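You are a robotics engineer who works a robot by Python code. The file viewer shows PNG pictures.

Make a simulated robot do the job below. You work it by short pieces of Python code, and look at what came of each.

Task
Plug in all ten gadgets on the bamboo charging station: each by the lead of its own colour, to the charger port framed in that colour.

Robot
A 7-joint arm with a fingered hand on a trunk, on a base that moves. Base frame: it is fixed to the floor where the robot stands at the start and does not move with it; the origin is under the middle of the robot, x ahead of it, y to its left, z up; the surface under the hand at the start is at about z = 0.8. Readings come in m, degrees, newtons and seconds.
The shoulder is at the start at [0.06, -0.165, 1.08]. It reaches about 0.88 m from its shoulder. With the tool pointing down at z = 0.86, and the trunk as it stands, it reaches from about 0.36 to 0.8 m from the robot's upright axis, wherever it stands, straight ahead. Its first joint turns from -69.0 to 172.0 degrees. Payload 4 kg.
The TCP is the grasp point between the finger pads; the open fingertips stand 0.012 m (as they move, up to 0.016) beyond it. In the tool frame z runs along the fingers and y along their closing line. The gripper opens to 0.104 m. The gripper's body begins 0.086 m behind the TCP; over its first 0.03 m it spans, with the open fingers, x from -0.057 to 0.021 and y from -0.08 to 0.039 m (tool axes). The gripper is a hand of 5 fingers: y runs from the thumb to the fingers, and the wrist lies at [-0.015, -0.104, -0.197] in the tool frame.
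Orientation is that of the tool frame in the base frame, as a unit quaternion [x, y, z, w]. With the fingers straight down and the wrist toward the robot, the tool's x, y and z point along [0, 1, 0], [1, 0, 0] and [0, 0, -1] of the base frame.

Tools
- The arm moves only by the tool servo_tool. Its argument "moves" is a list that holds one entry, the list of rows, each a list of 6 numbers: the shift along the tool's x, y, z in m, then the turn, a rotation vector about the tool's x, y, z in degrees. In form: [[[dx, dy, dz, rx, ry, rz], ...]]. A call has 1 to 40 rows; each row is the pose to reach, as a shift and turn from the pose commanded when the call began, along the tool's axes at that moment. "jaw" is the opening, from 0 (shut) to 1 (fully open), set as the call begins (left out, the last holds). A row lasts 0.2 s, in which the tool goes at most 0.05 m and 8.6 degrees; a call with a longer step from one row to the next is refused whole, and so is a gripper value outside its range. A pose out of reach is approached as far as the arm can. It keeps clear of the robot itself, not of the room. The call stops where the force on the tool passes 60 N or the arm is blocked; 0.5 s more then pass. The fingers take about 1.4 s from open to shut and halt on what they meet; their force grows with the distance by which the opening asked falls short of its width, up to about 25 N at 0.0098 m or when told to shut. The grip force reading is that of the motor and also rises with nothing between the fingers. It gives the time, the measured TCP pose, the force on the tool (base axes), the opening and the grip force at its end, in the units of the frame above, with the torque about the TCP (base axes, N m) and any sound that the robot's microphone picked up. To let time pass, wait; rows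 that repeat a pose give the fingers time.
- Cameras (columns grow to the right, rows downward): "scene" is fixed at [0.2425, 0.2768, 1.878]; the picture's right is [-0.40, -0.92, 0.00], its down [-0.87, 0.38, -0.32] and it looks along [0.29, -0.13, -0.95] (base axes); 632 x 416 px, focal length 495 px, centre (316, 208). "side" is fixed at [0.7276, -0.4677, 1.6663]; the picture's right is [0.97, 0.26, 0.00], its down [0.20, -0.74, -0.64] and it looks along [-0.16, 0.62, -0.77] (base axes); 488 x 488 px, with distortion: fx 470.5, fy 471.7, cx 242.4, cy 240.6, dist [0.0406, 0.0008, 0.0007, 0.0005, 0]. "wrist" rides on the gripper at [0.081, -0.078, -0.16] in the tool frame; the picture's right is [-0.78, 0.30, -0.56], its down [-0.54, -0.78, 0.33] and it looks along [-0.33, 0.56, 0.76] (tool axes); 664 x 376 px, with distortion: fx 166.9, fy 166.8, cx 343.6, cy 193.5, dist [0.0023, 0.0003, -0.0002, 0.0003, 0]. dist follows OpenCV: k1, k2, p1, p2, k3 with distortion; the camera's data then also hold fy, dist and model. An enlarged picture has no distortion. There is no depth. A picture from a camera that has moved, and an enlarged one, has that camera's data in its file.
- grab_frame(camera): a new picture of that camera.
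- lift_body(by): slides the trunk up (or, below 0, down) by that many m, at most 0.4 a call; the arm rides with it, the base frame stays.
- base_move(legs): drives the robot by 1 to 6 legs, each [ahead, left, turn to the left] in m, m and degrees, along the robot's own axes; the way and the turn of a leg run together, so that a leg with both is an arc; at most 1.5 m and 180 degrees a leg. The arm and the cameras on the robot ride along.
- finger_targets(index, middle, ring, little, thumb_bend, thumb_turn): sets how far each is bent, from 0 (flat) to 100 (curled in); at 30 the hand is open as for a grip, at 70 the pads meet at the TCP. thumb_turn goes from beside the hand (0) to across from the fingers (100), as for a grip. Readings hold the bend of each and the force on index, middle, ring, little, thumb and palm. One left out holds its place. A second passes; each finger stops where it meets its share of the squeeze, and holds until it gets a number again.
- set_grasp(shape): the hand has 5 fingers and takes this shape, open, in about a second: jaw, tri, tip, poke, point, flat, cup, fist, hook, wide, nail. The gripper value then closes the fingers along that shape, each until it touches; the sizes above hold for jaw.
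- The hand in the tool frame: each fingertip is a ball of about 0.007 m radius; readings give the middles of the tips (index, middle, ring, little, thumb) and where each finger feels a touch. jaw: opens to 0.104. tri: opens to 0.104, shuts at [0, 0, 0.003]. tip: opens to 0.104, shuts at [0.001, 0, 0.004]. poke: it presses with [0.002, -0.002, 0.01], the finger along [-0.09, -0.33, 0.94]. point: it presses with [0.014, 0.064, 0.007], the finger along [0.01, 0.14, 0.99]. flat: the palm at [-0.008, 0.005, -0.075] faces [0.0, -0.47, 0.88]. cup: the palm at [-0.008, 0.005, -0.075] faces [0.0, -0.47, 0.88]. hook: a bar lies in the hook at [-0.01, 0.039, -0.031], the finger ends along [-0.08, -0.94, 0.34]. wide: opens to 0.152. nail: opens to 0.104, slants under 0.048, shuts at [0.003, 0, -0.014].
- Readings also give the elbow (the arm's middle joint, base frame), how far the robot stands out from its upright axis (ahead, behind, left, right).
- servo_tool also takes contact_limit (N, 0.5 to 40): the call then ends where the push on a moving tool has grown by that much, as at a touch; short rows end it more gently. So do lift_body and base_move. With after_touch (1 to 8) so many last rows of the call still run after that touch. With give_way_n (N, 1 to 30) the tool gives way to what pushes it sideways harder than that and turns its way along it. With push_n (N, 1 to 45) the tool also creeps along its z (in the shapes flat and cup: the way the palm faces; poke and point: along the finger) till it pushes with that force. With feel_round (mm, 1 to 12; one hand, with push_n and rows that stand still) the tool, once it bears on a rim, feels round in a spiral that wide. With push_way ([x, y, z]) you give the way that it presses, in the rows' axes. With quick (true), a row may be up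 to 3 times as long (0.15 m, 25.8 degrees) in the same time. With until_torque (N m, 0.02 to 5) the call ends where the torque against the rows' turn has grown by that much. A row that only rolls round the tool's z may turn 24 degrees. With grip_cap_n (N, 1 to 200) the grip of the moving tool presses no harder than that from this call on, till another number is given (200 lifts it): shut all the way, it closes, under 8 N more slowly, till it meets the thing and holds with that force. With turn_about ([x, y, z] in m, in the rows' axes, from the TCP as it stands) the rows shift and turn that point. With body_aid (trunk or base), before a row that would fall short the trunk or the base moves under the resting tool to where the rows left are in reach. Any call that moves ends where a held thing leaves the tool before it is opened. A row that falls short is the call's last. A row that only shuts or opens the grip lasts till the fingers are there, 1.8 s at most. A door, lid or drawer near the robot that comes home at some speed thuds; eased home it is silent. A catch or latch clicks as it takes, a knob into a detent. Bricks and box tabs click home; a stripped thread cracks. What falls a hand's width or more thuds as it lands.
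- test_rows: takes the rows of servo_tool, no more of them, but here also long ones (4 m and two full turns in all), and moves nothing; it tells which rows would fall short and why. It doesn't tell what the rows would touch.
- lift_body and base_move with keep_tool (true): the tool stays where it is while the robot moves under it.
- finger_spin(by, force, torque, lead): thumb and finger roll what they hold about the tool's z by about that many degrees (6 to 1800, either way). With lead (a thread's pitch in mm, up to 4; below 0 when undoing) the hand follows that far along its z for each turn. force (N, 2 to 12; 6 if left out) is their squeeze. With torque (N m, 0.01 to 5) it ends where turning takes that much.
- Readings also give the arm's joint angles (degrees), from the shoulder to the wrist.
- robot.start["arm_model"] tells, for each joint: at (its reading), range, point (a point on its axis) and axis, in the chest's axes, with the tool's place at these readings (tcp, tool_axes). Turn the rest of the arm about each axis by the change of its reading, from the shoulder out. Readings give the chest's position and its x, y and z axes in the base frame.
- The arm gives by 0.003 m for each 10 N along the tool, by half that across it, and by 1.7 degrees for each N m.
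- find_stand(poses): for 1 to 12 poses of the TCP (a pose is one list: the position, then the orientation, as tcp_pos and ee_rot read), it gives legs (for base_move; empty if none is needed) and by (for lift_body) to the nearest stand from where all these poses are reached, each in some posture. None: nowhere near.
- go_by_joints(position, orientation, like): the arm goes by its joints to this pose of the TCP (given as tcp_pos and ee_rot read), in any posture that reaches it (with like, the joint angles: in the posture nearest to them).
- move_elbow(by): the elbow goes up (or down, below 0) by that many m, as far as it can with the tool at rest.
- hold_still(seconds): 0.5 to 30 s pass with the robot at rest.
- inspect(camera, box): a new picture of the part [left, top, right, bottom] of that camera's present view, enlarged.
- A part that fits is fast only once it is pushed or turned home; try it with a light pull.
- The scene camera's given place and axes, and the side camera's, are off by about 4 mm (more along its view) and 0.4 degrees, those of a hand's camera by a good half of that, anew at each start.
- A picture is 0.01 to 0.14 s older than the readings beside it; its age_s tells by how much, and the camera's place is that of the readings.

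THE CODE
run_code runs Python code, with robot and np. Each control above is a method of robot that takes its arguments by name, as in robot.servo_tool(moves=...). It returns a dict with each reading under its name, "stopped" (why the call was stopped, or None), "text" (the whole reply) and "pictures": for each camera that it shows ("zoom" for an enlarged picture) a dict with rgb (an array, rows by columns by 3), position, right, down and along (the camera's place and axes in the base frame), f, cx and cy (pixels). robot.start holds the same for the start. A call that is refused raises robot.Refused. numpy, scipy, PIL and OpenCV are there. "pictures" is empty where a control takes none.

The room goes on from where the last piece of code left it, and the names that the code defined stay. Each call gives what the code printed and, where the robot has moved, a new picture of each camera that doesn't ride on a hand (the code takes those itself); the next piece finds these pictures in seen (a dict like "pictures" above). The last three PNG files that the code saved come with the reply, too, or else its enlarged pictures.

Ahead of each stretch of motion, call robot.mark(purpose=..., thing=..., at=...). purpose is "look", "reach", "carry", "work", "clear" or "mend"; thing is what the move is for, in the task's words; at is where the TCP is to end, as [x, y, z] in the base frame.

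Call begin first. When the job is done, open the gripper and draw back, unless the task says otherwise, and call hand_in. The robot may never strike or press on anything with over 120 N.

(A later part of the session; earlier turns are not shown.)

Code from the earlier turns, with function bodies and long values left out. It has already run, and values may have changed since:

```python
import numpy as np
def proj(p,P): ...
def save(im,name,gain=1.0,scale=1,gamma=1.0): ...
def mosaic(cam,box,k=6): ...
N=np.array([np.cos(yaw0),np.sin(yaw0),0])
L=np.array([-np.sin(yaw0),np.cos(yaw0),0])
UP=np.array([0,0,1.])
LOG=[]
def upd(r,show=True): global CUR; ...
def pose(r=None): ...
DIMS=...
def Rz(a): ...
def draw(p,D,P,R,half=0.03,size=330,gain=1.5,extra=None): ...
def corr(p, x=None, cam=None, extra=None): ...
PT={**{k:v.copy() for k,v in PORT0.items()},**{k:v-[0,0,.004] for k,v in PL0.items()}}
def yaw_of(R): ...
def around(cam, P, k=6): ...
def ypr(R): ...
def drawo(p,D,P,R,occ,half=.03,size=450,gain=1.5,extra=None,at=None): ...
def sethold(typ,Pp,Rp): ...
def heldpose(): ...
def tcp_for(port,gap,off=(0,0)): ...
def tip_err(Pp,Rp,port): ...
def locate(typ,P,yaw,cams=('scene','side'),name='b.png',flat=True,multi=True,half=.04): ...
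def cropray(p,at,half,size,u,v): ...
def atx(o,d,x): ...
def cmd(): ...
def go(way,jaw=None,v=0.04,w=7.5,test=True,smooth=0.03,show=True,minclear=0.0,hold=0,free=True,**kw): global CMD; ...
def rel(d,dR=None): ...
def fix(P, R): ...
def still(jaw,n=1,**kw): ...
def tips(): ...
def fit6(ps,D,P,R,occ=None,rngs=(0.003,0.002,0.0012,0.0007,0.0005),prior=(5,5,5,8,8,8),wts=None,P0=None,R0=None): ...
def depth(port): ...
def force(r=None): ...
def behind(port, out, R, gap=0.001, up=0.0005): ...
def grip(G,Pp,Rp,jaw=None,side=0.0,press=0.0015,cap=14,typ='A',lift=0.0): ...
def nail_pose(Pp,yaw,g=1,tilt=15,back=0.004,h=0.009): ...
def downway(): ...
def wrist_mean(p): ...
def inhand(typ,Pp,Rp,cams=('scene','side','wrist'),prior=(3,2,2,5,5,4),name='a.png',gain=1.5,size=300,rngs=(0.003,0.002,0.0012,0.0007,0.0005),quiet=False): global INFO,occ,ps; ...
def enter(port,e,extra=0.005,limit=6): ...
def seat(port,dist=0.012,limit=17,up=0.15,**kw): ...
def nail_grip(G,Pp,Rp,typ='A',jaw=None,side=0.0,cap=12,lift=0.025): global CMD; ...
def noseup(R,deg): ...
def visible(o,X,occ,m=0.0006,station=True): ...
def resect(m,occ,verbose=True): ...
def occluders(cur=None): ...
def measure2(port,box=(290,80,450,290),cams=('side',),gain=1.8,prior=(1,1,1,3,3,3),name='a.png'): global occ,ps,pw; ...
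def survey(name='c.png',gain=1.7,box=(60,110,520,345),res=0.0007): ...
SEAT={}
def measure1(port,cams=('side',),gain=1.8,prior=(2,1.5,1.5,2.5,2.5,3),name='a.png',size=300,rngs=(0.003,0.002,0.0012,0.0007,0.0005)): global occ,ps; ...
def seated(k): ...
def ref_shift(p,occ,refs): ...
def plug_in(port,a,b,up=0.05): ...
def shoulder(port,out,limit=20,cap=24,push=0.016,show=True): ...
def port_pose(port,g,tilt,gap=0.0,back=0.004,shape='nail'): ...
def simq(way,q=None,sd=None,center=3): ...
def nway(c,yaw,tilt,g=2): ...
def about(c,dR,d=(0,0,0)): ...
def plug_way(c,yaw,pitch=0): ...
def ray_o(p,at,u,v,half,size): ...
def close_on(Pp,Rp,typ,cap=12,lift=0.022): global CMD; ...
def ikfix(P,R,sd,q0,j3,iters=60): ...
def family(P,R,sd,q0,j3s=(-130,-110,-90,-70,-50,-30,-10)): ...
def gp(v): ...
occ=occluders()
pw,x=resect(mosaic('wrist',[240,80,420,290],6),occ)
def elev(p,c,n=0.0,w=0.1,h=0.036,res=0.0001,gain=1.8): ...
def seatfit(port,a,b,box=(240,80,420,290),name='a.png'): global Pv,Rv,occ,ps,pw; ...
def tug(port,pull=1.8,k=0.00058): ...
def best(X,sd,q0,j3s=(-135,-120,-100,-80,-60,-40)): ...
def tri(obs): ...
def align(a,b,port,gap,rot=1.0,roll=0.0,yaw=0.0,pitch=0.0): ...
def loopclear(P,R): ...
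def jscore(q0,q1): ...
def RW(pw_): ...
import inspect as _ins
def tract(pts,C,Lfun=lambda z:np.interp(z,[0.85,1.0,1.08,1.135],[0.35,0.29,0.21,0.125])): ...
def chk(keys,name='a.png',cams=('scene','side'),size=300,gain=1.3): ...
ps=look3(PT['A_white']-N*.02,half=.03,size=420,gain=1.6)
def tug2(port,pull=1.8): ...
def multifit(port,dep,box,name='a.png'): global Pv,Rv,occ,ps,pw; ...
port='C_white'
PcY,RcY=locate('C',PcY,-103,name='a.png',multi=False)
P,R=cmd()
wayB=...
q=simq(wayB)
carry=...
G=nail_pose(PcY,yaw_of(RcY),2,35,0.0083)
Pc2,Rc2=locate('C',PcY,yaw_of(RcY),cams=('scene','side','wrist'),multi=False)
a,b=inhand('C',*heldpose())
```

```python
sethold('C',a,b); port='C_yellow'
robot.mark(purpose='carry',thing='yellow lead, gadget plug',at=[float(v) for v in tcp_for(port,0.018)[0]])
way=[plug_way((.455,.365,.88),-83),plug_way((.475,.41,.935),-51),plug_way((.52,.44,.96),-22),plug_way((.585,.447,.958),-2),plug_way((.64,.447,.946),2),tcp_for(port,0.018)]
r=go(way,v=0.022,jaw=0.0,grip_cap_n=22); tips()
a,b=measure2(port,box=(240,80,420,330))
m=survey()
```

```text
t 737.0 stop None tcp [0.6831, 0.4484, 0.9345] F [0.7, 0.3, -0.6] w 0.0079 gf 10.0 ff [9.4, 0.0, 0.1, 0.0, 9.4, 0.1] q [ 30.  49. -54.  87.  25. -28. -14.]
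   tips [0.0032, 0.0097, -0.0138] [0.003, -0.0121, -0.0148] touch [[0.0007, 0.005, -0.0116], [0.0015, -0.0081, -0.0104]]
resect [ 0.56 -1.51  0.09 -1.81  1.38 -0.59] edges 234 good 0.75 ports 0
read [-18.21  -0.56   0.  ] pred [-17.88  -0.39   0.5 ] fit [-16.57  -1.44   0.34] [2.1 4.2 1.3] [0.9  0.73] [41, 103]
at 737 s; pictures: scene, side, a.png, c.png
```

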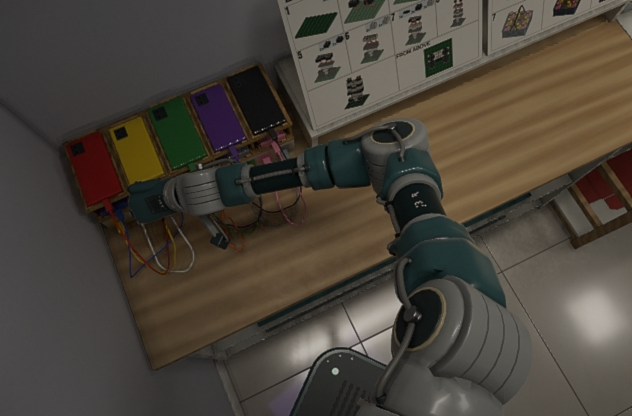

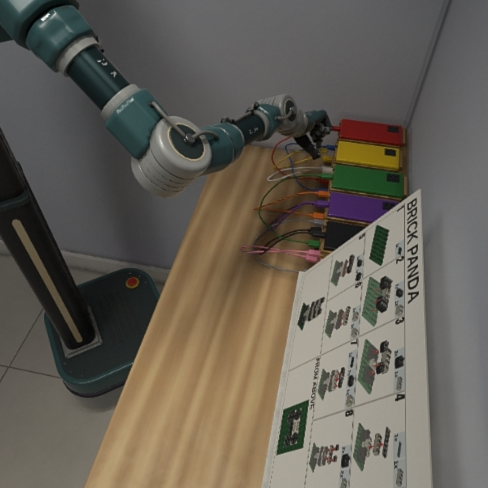

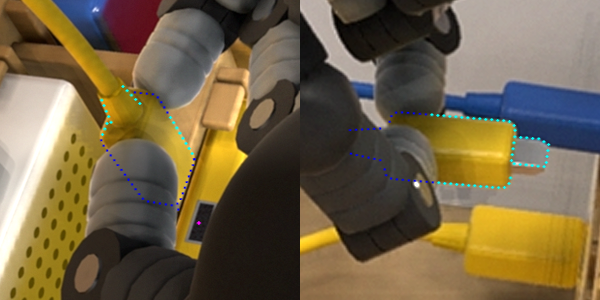

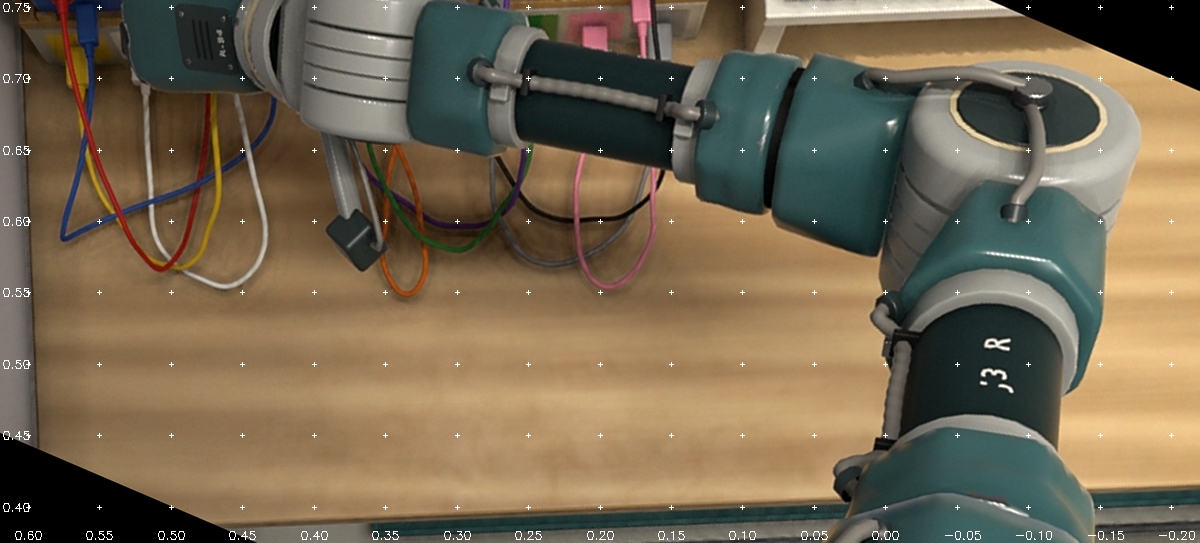

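```python
pts=[PT[port]+L*y*1e-3+UP*z*1e-3 for y in (-4.6,0,4.6) for z in (-1.7,0,1.7)]
im=draw(pw,None,PT[port],None,half=.012,size=600,extra=pts,gain=1.8)
pS=around('side',PT[port]); im2=draw(pS,None,PT[port],None,half=.012,size=600,extra=pts,gain=1.5)
save(np.hstack([im,im2]),'b.png')
```

```text
at 737 s; pictures: b.png
```

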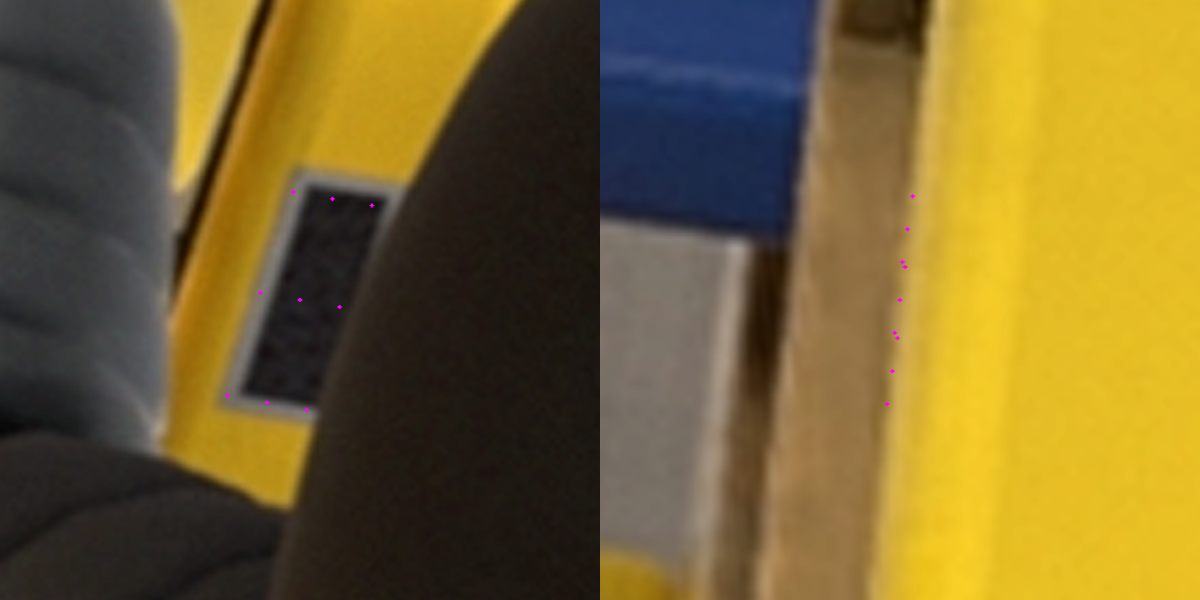

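```python
PT[port]=PT[port]+L*0.0002+UP*0.0003+N*0.0002
robot.mark(purpose='work',thing='yellow lead, gadget plug into the yellow gadget',at=[float(v) for v in tcp_for(port,-0.007)[0]])
r=go([align(a,b,port,0.004,rot=0.95,roll=0,yaw=2.0,pitch=0.3)],v=0.005,test=False,minclear=-0.004,hold=1); tips()
a,b=measure2(port,box=(240,80,420,330))
pts=[PT[port]+L*y*1e-3+UP*z*1e-3 for y in (-4.6,0,4.6) for z in (-1.7,0,1.7)]
save(np.hstack([drawo(p,DIMS['C'],a,b,occ,half=.018,size=500,gain=1.8,at=PT[port]-N*.006,extra=pts) for p in ps]),'b.png')
```

```text
t 738.7 stop None tcp [0.6952, 0.4482, 0.9347] F [-0.4, 0.0, 0.2] w 0.0079 gf 10.3 ff [9.2, 0.0, 0.1, 0.1, 9.3, 0.1] q [ 38.  50. -62.  83.  41. -26. -23.]
   tips [0.0032, 0.0097, -0.0138] [0.003, -0.0121, -0.0148] touch [[0.001, 0.0054, -0.0114], [0.0019, -0.008, -0.0116]]
resect [-0.21  0.44 -0.2  -3.45 -1.15  0.02] edges 218 good 0.74 ports 0
read [-4.53 -1.63 -1.46] pred [-4.13  0.11 -0.16] fit [-3.96 -0.38  0.02] [ 3.2  1.2 -0. ] [0.66 0.91] [41, 103]
at 739 s; pictures: scene, side, a.png, b.png
```

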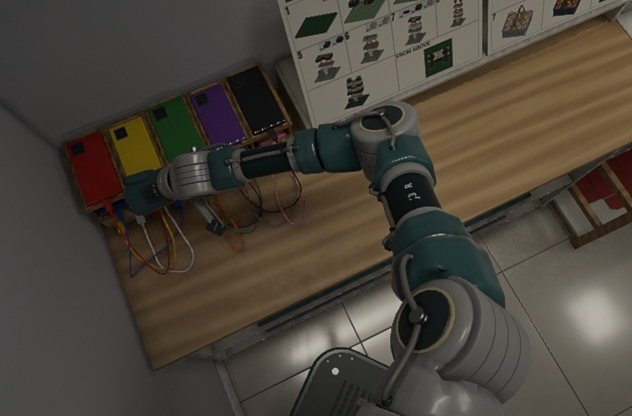

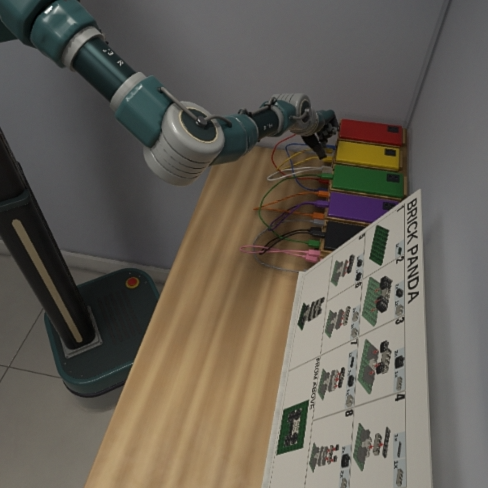

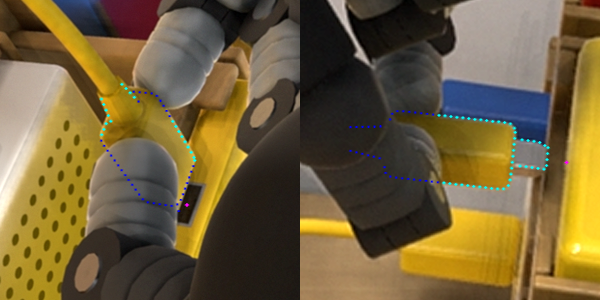

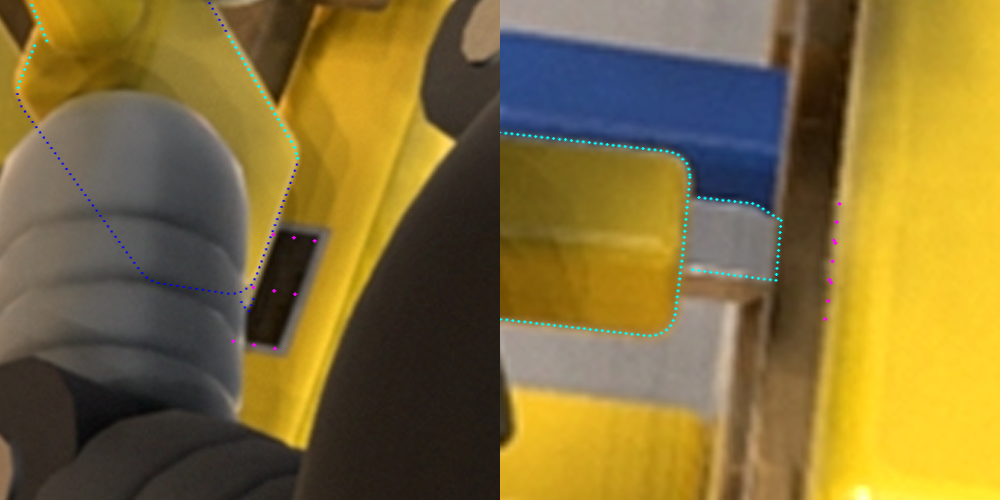

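```python
d=enter(port,[-4.0,-0.45,-0.3],extra=0.0056,limit=6); tips()
a,b=multifit(port,0.0022,(240,80,420,330))
```

```text
t 740.7 stop None tcp [0.7024, 0.4501, 0.9345] F [-4.1, -1.4, 1.0] w 0.0075 gf 21.9 ff [18.1, 0.0, 0.1, 0.1, 19.3, 0.0] q [ 39.  50. -63.  81.  44. -25. -26.]
   depth [ 2.93 -0.47 -1.52] F [-4.2 -1.2  1. ]
   tips [0.0037, 0.0104, -0.0135] [0.003, -0.0121, -0.0148] touch [[0.0012, 0.0044, -0.01], [0.0016, -0.008, -0.0104]]
resect [ 0.73 -0.55  0.69 -2.2  -0.54 -0.63] edges 211 good 0.75 ports 0
0.88 [ 1.95  0.9  -0.05] [ 5.5  2.6 -1.7] [0.82 0.93]
0.86 [ 1.96  1.07 -0.02] [ 6.   2.9 -2.3] [0.8  0.92]
0.85 [ 1.95  0.88 -0.  ] [ 5.6  2.6 -1.7] [0.78 0.93]
0.82 [2.   0.74 0.29] [ 5.4  3.5 -2.3] [0.7  0.95]
[[ -9.1  11.9   4.4]
 [ -8.9 -10.6   5.5]]
at 741 s; pictures: scene, side, a.png
```

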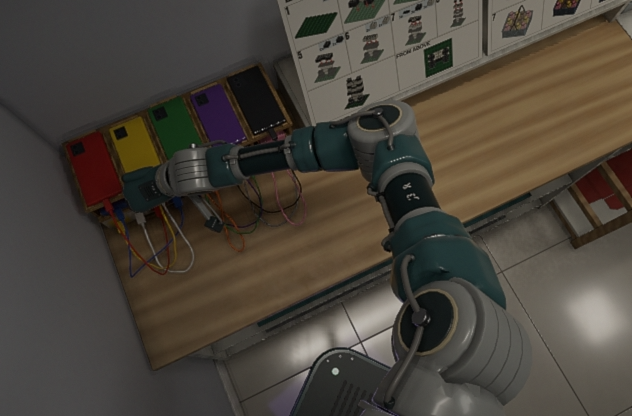

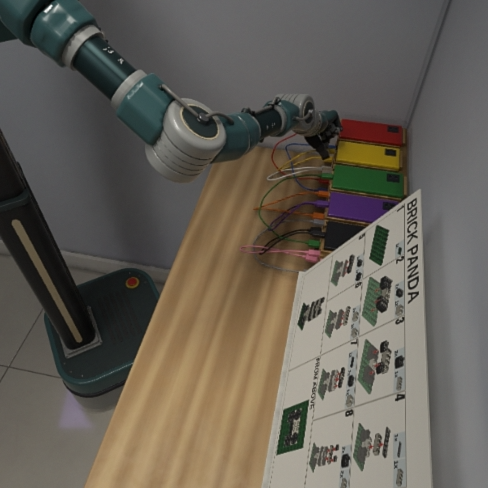

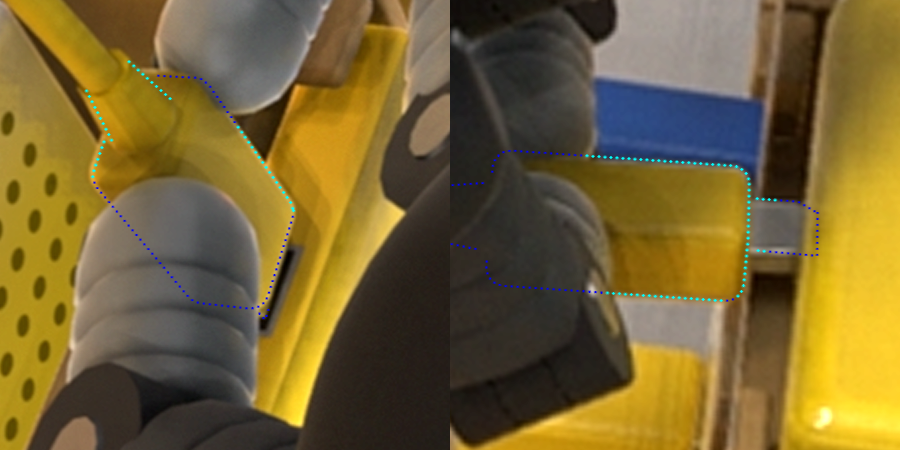

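```python
P,R=cmd()
r=go([(P+N*0.003+UP*0.0005+L*0.0002,R),(P+N*0.012+UP*0.0005+L*0.0002,R)],v=0.0014,smooth=0,contact_limit=11.5,test=False,minclear=-0.012,free=False,jaw=0.0,grip_cap_n=200); print(depth(port),force()); tips()
ok='snap' in str(r.get('heard'))
if not ok: a,b=multifit(port,0.005,(240,80,420,330))
```

```text
t 743.1 stop None tcp [0.709, 0.4517, 0.936] F [-12.7, -2.5, 1.2] w 0.0081 gf 24.6 ff [22.4, 0.1, 0.0, 0.0, 25.0, 0.1] q [ 41.  50. -64.  79.  47. -24. -28.]
  HEARD snap
[ 9.59  0.86 -0.02] [-12.8  -2.    1.2]
   tips [0.0047, 0.0085, -0.0155] [0.0044, -0.0128, -0.0145] touch [[0.0026, 0.0048, -0.0113], [0.0025, -0.0075, -0.0101]]
at 743 s; pictures: scene, side
```

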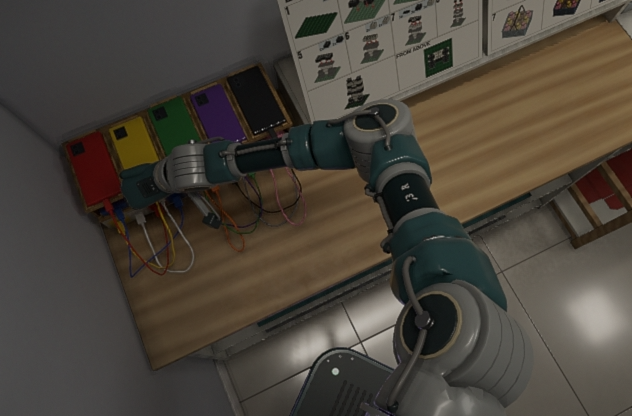

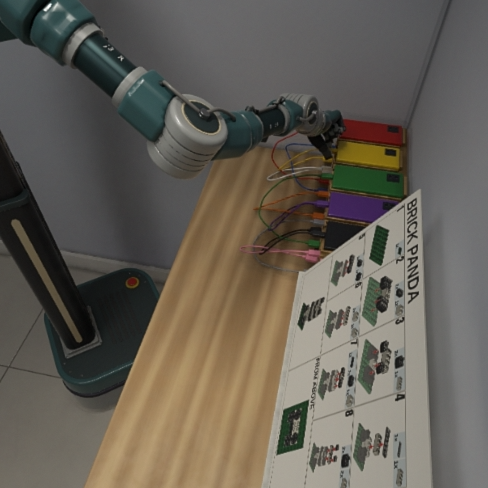

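```python
print(tug2(port)); tips()
P,R=cmd()
wayE=[(P-N*0.008+UP*0.008,R),(P-N*0.03+UP*0.032,R),(P-N*0.10+UP*0.075-L*0.02,R),(np.array([0.50,0.36,1.03]),Rz(-8)@R)]
q=simq(wayE); t=go(wayE,v=0.035,test='only',minclear=-0.01)
```

```text
t 744.4 stop None tcp [0.7086, 0.4514, 0.9363] F [-4.4, -0.8, 0.4] w 0.0079 gf 25.1 ff [21.0, 0.0, 0.1, 0.0, 21.6, 0.0] q [ 40.  50. -63.  80.  45. -25. -27.]
   eased [-4.4 -0.6  0.4] [-0.4 -0.3  0.3]
t 745.9 stop None tcp [0.706, 0.4485, 0.9366] F [2.8, -0.4, -0.6] w 0.0073 gf 19.2 ff [10.0, 0.0, 0.0, 0.0, 10.9, 0.0] q [ 39.  50. -63.  81.  44. -25. -26.]
   pull [ 2.8 -0.5 -0.6] [-3.1 -3.1  0.6]
None
   tips [0.005, 0.0101, -0.0145] [0.0018, -0.0122, -0.0145] touch [[0.0041, 0.0053, -0.0129], [0.001, -0.0074, -0.0123]]
   5 [0.53 0.38 1.02] [ 17.  64. -50. 128.  12. -52.  11.] 0.0
   7 [0.5  0.36 1.03] [ 12.  66. -49. 135.   6. -57.  17.] 0.0
  worst (0.031, 'station', 'thb1', 0)
(0.026491295026302174, 'station', 'thb1') 9 every row is in reach
at 746 s; pictures: scene, side
```

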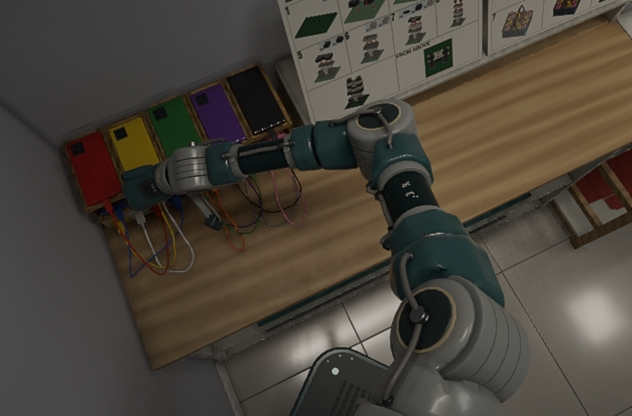

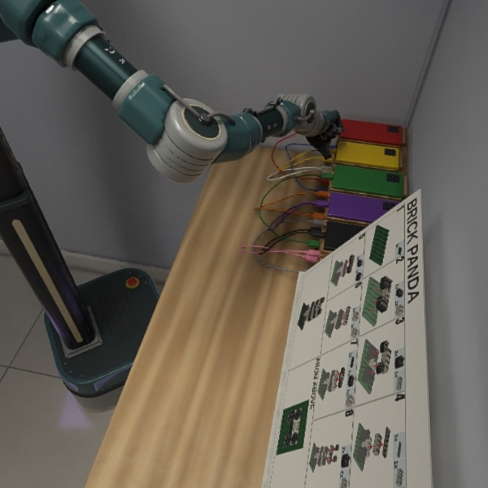

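```python
robot.mark(purpose='clear',thing='yellow lead, gadget plug',at=[0.50,0.36,1.03])
r=go([(P+N*0.0012,R)],jaw=0.185,hold=2,test=False,minclear=-0.015,free=False); tips()
r=go(wayE[:2]+[(P-N*0.055+UP*0.05-L*0.005,R)],v=0.022,minclear=-0.004,smooth=0.01)
r=go(wayE[2:],v=0.03,jaw=1.0,minclear=0.0)
cols=['yellow','white','red','blue','purple','orange','black','green','pink','grey']
chk(['A_'+c for c in cols[:5]],name='a.png',size=260,gain=1.6)
chk(['A_'+c for c in cols[5:]],name='b.png',size=260,gain=1.6)
m=survey()
```

```text
t 747.1 stop None tcp [0.705, 0.4516, 0.9356] F [-0.5, 0.7, -0.2] w 0.0193 gf 0.0 ff [0.0, 0.0, 0.0, 0.0, 0.0, 0.0] q [ 39.  50. -63.  81.  44. -25. -26.]
   tips [0.0039, 0.0164, -0.0142] [0.0012, -0.0186, -0.0143] touch None
t 748.6 stop None tcp [0.65, 0.444, 0.9852] F [0.8, 0.6, 0.3] w 0.0193 gf 0.1 ff [0.0, 0.1, 0.1, 0.0, 0.0, 0.0] q [ 34.  55. -57.  99.  33. -36. -14.]
t 750.6 stop None tcp [0.5003, 0.3596, 1.03] F [-0.1, 0.4, -0.4] w 0.1011 gf 0.0 ff [0.1, 0.0, 0.0, 0.1, 0.0, 0.0] q [ 14.  66. -51. 136.   5. -58.  18.]
A_yellow tip [ 8.4   0.1  -0.38] ypr [ 2.6 -0.5  3.2] [0.49 0.85] [148, 120]
A_white tip [ 8.75 -0.02  0.79] ypr [ 1.6  0.9 -0.4] [0.52 0.57] [147, 117]
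A_red tip [8.56 0.37 0.3 ] ypr [0.5 2.3 4.6] [0.78 0.87] [147, 120]
A_blue tip [8.68 0.25 0.89] ypr [ 2.2  0.2 -4. ] [0.83 0.83] [147, 119]
A_purple tip [8.49 0.41 0.49] ypr [ 2.8  5.6 -0.4] [0.94 0.6 ] [148, 120]
A_orange tip [ 8.5  -0.52  3.57] ypr [ 0.2  4.6 -7.5] [0.69 0.72] [147, 118]
A_black tip [8.   0.31 0.06] ypr [ 8.   2.  -1.3] [0.9  0.77] [147, 126]
A_green tip [8.83 0.15 0.57] ypr [2.7 0.9 0.2] [0.74 1.  ] [144, 119]
A_pink tip [ 8.21 -0.25  0.37] ypr [ 0.2 -0.2  3.3] [0.65 0.7 ] [143, 123]
A_grey tip [ 8.48 -0.13  0.57] ypr [1.2 1.1 0.6] [0.7  0.29] [145, 120]
at 751 s; pictures: scene, side, a.png, b.png, c.png
```

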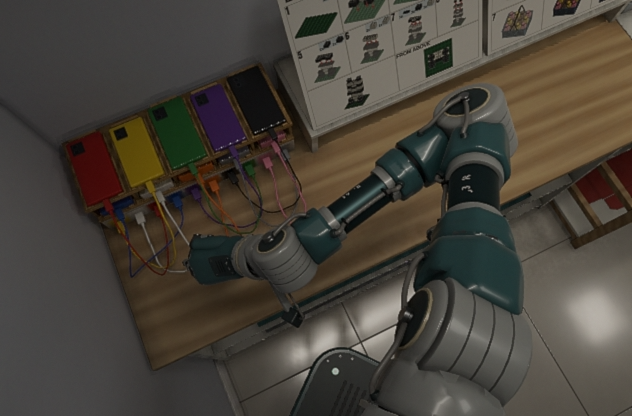

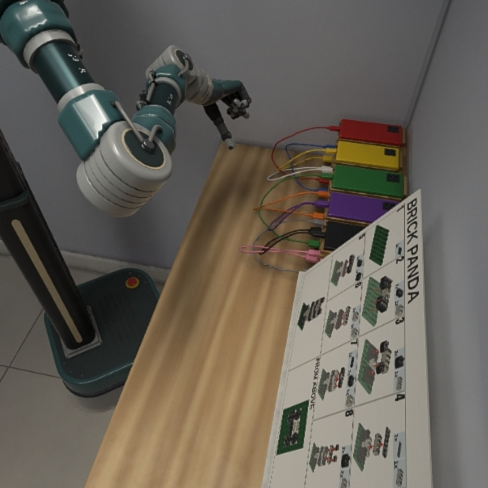

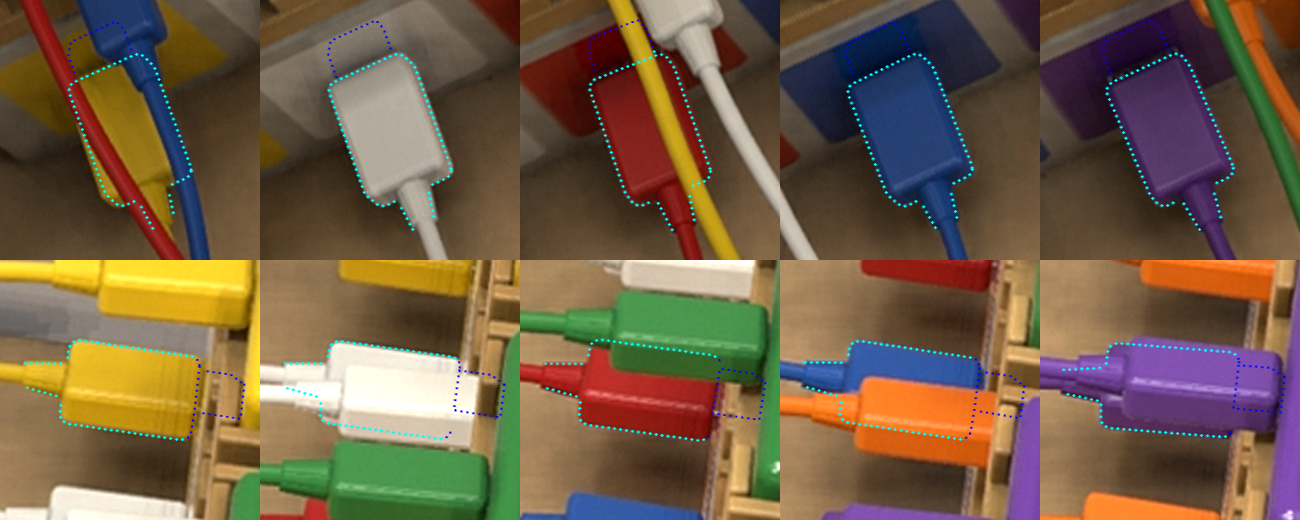

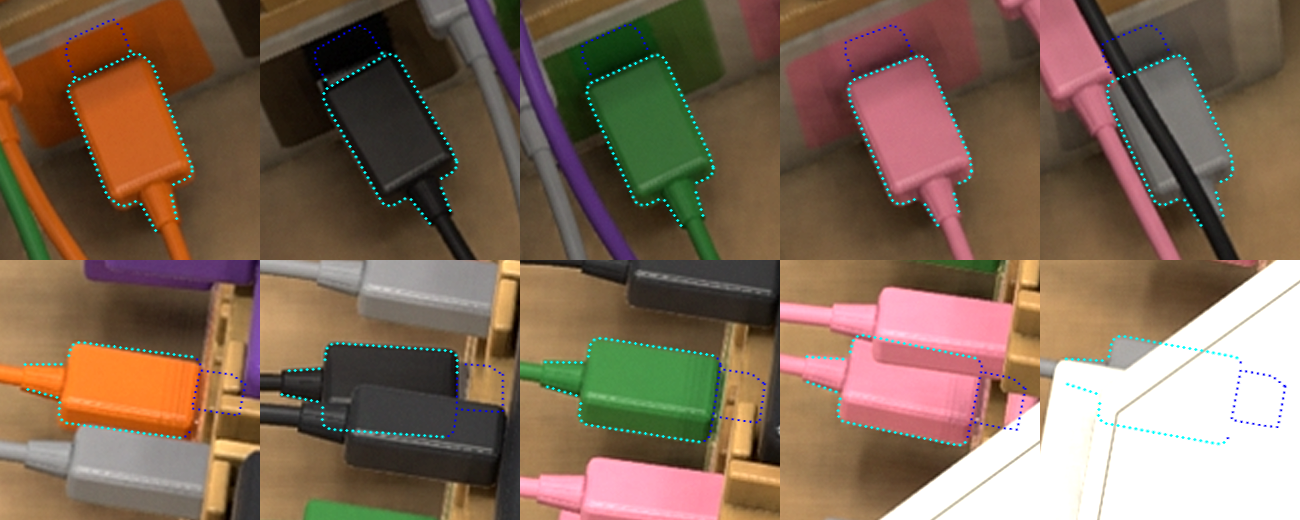

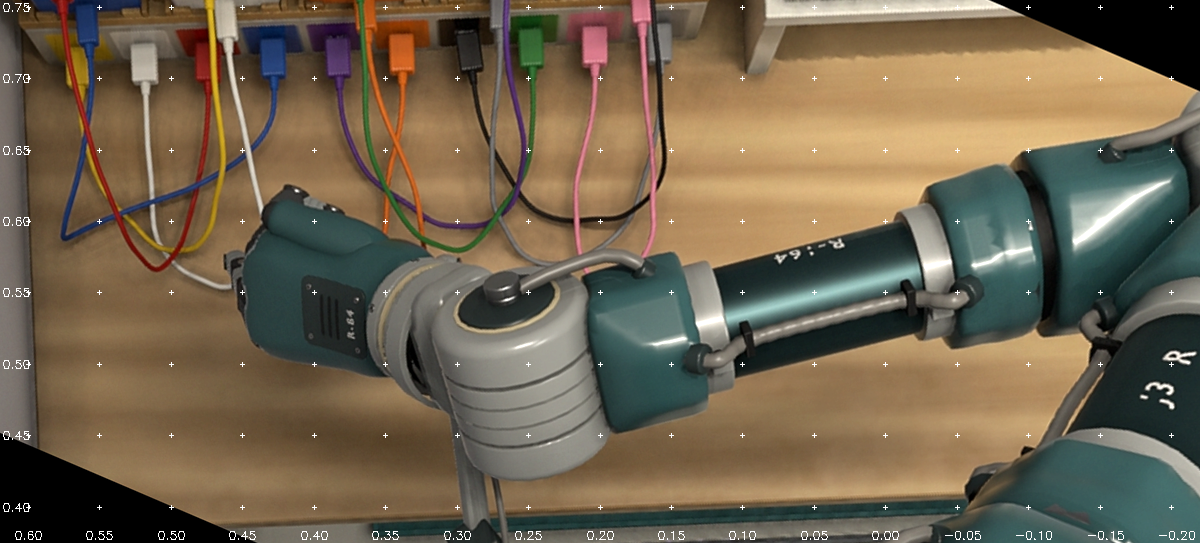

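```python
chk(['C_red','C_yellow','C_green','C_purple','C_black'],name='a.png',size=260,gain=1.7)
chk(['C_blue','C_white','C_orange','C_grey','C_pink'],name='b.png',size=260,gain=1.7)
c=PT['A_black']-N*0.008
save(np.hstack([draw(around(cn,c),None,c,None,half=.025,size=450,gain=g) for cn,g in (('scene',3.0),('side',2.2),('wrist',2.0))]),'c.png')
```

```text
C_red tip [5.84 0.38 0.23] ypr [ 5.   0.1 -6.6] [0.72 0.99] [103, 112]
C_yellow tip [5.2  0.43 0.34] ypr [ 4.2  1.6 -1.4] [0.89 0.97] [112, 114]
C_green tip [ 6.11 -0.53 -0.01] ypr [ 5.2  0.6 -1.7] [0.91 1.  ] [109, 113]
C_purple tip [ 5.87 -0.38 -0.09] ypr [4.1 0.7 2.5] [0.94 0.61] [109, 109]
C_black tip [7.17 0.19 0.58] ypr [ 2.6  0.3 -3.7] [0.99 0.7 ] [99, 110]
C_blue tip [ 5.74 -0.09 -0.8 ] ypr [ 5.  -3.8 -1.3] [0.9  0.73] [105, 103]
C_white tip [ 6.03 -0.13 -1.05] ypr [ 3.9  0.8 -5.9] [0.58 0.41] [106, 103]
C_orange tip [ 5.57 -0.42 -0.03] ypr [ 5.4 -0.7 -1.2] [0.56 0.72] [109, 104]
C_grey tip [5.61 0.94 0.15] ypr [0.1 1.6 4. ] [0.52 1.  ] [111, 105]
C_pink tip [ 5.63  0.63 -0.21] ypr [ 4.   1.  -2.6] [0.71 0.96] [111, 106]
at 751 s; pictures: a.png, b.png, c.png
```

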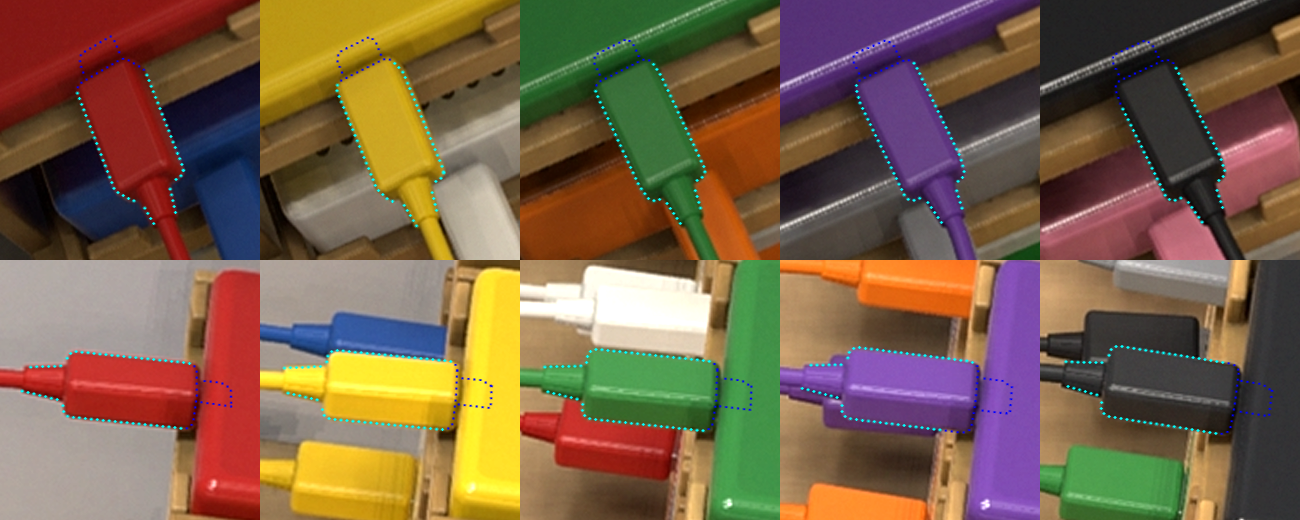

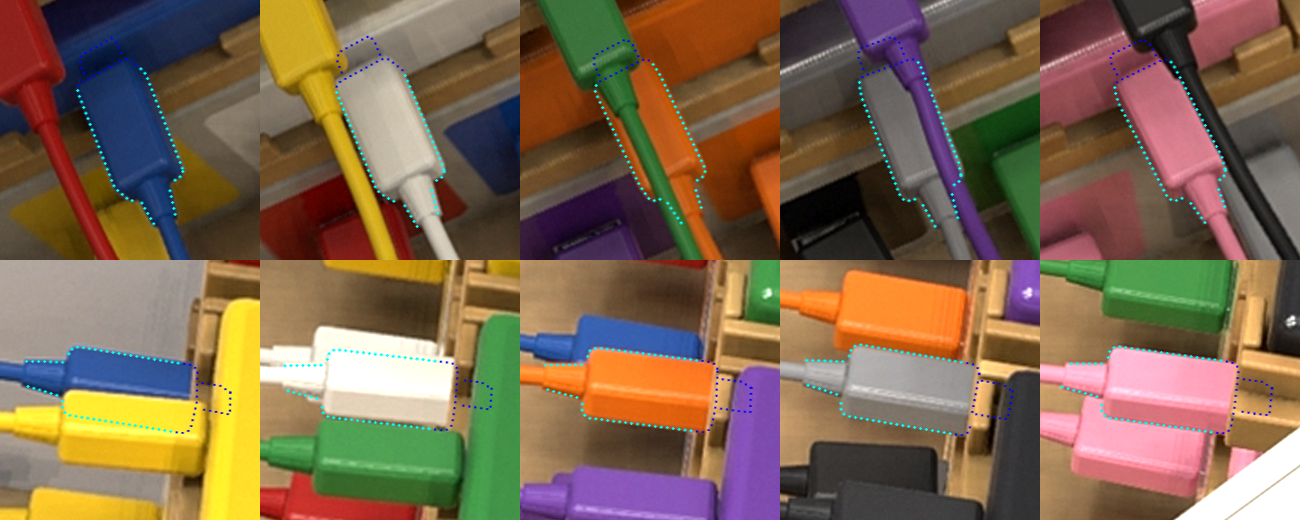

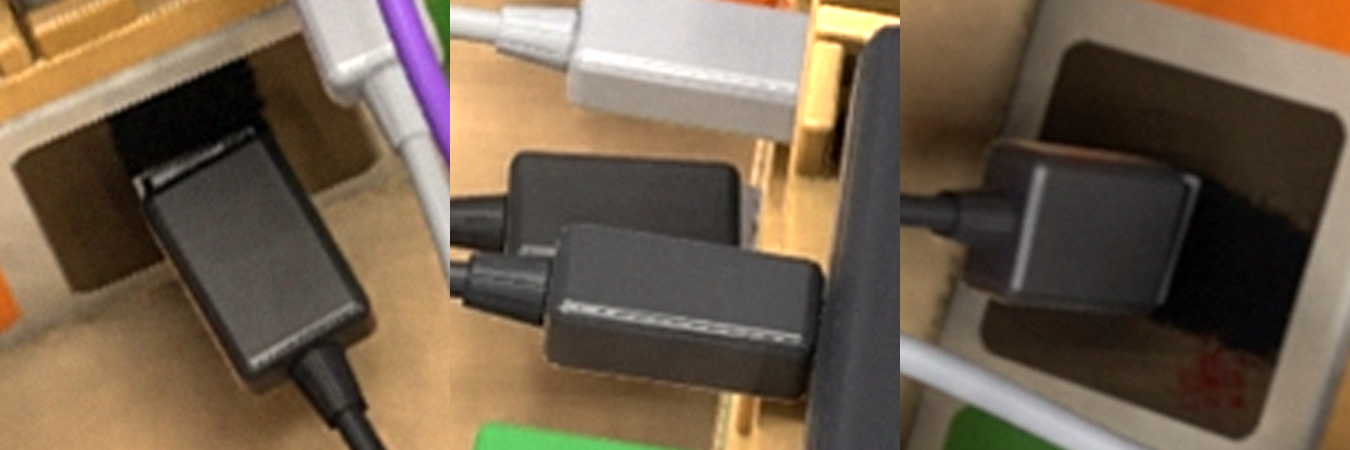

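```python
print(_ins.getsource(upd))
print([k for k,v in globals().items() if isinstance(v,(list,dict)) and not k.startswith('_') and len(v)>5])
print(SEAT.keys())
for k in SEAT: print(k,tip_err(*SEAT[k],k),ypr(SEAT[k][1]))
```

```text
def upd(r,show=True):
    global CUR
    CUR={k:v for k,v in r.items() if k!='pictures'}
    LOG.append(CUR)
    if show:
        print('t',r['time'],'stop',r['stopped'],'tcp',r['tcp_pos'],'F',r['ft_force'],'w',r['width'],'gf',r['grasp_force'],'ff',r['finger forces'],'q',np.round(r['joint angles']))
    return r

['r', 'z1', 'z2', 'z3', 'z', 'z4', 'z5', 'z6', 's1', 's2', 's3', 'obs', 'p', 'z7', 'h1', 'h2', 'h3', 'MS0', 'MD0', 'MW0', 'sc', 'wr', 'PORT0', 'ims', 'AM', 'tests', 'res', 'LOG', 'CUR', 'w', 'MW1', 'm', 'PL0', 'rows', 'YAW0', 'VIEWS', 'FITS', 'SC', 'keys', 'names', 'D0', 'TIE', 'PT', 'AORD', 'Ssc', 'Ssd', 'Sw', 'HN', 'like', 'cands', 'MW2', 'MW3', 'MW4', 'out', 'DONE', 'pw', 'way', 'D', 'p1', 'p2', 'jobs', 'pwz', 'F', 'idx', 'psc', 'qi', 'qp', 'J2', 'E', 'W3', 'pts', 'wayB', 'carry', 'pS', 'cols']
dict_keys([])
at 751 s; pictures: none, as the robot has not moved
```

```python
print(len(LOG))
for l in LOG:
    h=l.get('heard')
    if h: print(l['time'],h,l['tcp_pos'],l['ft_force'])
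print('--- around orange A insertion')
for l in LOG:
    p=l['tcp_pos']
    if p[0]>0.68 and abs(p[1]-0.337)<0.012 and p[2]<0.85: print(l['time'],l.get('shape'),p,l['ft_force'],l['finger forces'],l.get('touch'),l.get('heard'))
```

```text
360
38.7 snap [0.7073, 0.1608, 0.8342] [-10.8, -0.8, 2.2]
89.7 snap [0.6889, 0.2029, 0.8315] [-9.4, -2.0, 1.1]
123.3 snap [0.7089, 0.2904, 0.818] [-12.0, -0.9, -0.2]
155.5 snap [0.7017, 0.3793, 0.8188] [-10.7, -4.6, 0.0]
187.5 snap [0.7037, 0.2466, 0.8351] [-9.9, 0.0, 2.8]
214.8 snap [0.7133, 0.2673, 0.87] [-9.0, -1.6, -2.0]
248.4 snap [0.7059, 0.1812, 0.8745] [-6.6, -0.7, 0.7]
271.6 snap [0.7252, 0.1806, 0.9388] [-11.2, -1.2, -0.7]
311.8 snap [0.7001, 0.2724, 0.9331] [-8.6, -1.2, 0.5]
313.3 pop [0.6971, 0.2673, 0.9339] [-1.7, -4.3, 2.0]
324.4 snap [0.713, 0.2653, 0.9533] [-0.6, -0.2, -0.4]
360.3 snap [0.7041, 0.335, 0.8204] [-12.4, -1.6, 1.9]
388.5 snap [0.714, 0.3595, 0.8844] [-8.8, -1.1, 0.3]
440.3 snap [0.7208, 0.3614, 0.9346] [-14.7, -0.6, 0.5]
487.1 snap [0.7021, 0.5573, 0.8256] [-10.3, -0.8, 2.2]
539.7 snap [0.7058, 0.5141, 0.8263] [-13.7, -0.1, 1.7]
595.6 snap [0.706, 0.4687, 0.8252] [-11.8, -2.0, 2.8]
628.3 snap [0.7068, 0.424, 0.8277] [-11.7, -2.5, 0.6]
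662.5 snap [0.7102, 0.5407, 0.8801] [-13.8, -3.2, 2.5]
691.8 snap [0.7085, 0.5413, 0.9374] [-11.4, -1.5, 0.5]
717.8 snap [0.7109, 0.4512, 0.8803] [-13.0, -2.7, 0.2]
743.1 snap [0.709, 0.4517, 0.936] [-12.7, -2.5, 1.2]
--- around orange A insertion
351.6 nail [0.6892, 0.3336, 0.8173] [-0.5, -0.6, 0.4] [9.3, 0.1, 0.0, 0.0, 9.3, 0.0] [[0.0043, 0.0081, -0.0131], None, None, None, [0.003, -0.0091, -0.0146]] None
353.3 nail [0.6925, 0.3339, 0.8184] [-2.1, 0.2, 2.1] [17.9, 0.0, 0.0, 0.1, 19.4, 0.0] [[0.0043, 0.008, -0.0142], None, None, None, [0.0039, -0.0087, -0.0115]] None
354.8 nail [0.6931, 0.3332, 0.8171] [-0.8, 1.0, 0.5] [19.0, 0.1, 0.0, 0.2, 19.2, 0.0] [[0.0019, 0.0077, -0.0102], None, None, None, [0.0009, -0.0093, -0.0115]] None
355.9 nail [0.6917, 0.3346, 0.8165] [-0.1, 1.0, 0.3] [11.4, 0.1, 0.0, 0.0, 11.4, 0.0] [[0.0036, 0.007, -0.0132], None, None, None, [0.0021, -0.0096, -0.0132]] None
358.0 nail [0.6977, 0.3337, 0.8191] [0.6, 0.5, 1.4] [22.8, 0.0, 0.0, 0.1, 20.3, 0.1] [[0.0024, 0.008, -0.0102], None, None, None, [0.0011, -0.008, -0.0123]] None
360.3 nail [0.7041, 0.335, 0.8204] [-12.4, -1.6, 1.9] [26.3, 0.1, 0.2, 0.0, 25.9, 0.0] [[0.0014, 0.008, -0.0098], None, None, None, [0.0001, -0.0091, -0.0126]] snap
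361.9 nail [0.7013, 0.3353, 0.8203] [3.6, 1.2, -0.8] [14.5, 0.0, 0.1, 0.0, 16.1, 0.0] [[0.001, 0.0074, -0.0117], None, None, None, [0.0023, -0.0097, -0.012]] None
363.5 nail [0.6996, 0.3351, 0.8199] [-0.7, 1.8, 2.6] [3.2, 0.0, 0.0, 0.1, 0.8, 0.0] [[0.0007, 0.0376, -0.0139], None, None, None, [-0.0008, -0.0357, -0.0108]] None
at 751 s; pictures: none, as the robot has not moved
```

```python
c=np.array([0.63,0.28,0.87])
V={}
for cn in ('scene','side','wrist'):
    r0=robot.grab_frame(camera=cn)['pictures'][cn]; r0['cam']=cn
    u=proj(r0,np.array([[x,y,z] for x in (.53,.73) for y in (.14,.40) for z in (.80,.95)]))
    H_,W_=r0['rgb'].shape[:2]
    box=[int(max(0,u[:,0].min())),int(max(0,u[:,1].min())),int(min(W_,u[:,0].max())),int(min(H_,u[:,1].max()))]
    V[cn]=corr(mosaic(cn,box,5)); print(cn,box,V[cn]['rgb'].shape)
for cn,n in zip(V,('a.png','b.png','c.png')): save(np.clip(V[cn]['rgb']*1.6,0,255).astype(np.uint8),n)
```

```text
scene [165, 121, 321, 270] (745, 780, 3)
side [225, 146, 339, 288] (710, 570, 3)
wrist [126, 201, 350, 376] (875, 1120, 3)
at 751 s; pictures: a.png, b.png, c.png
```

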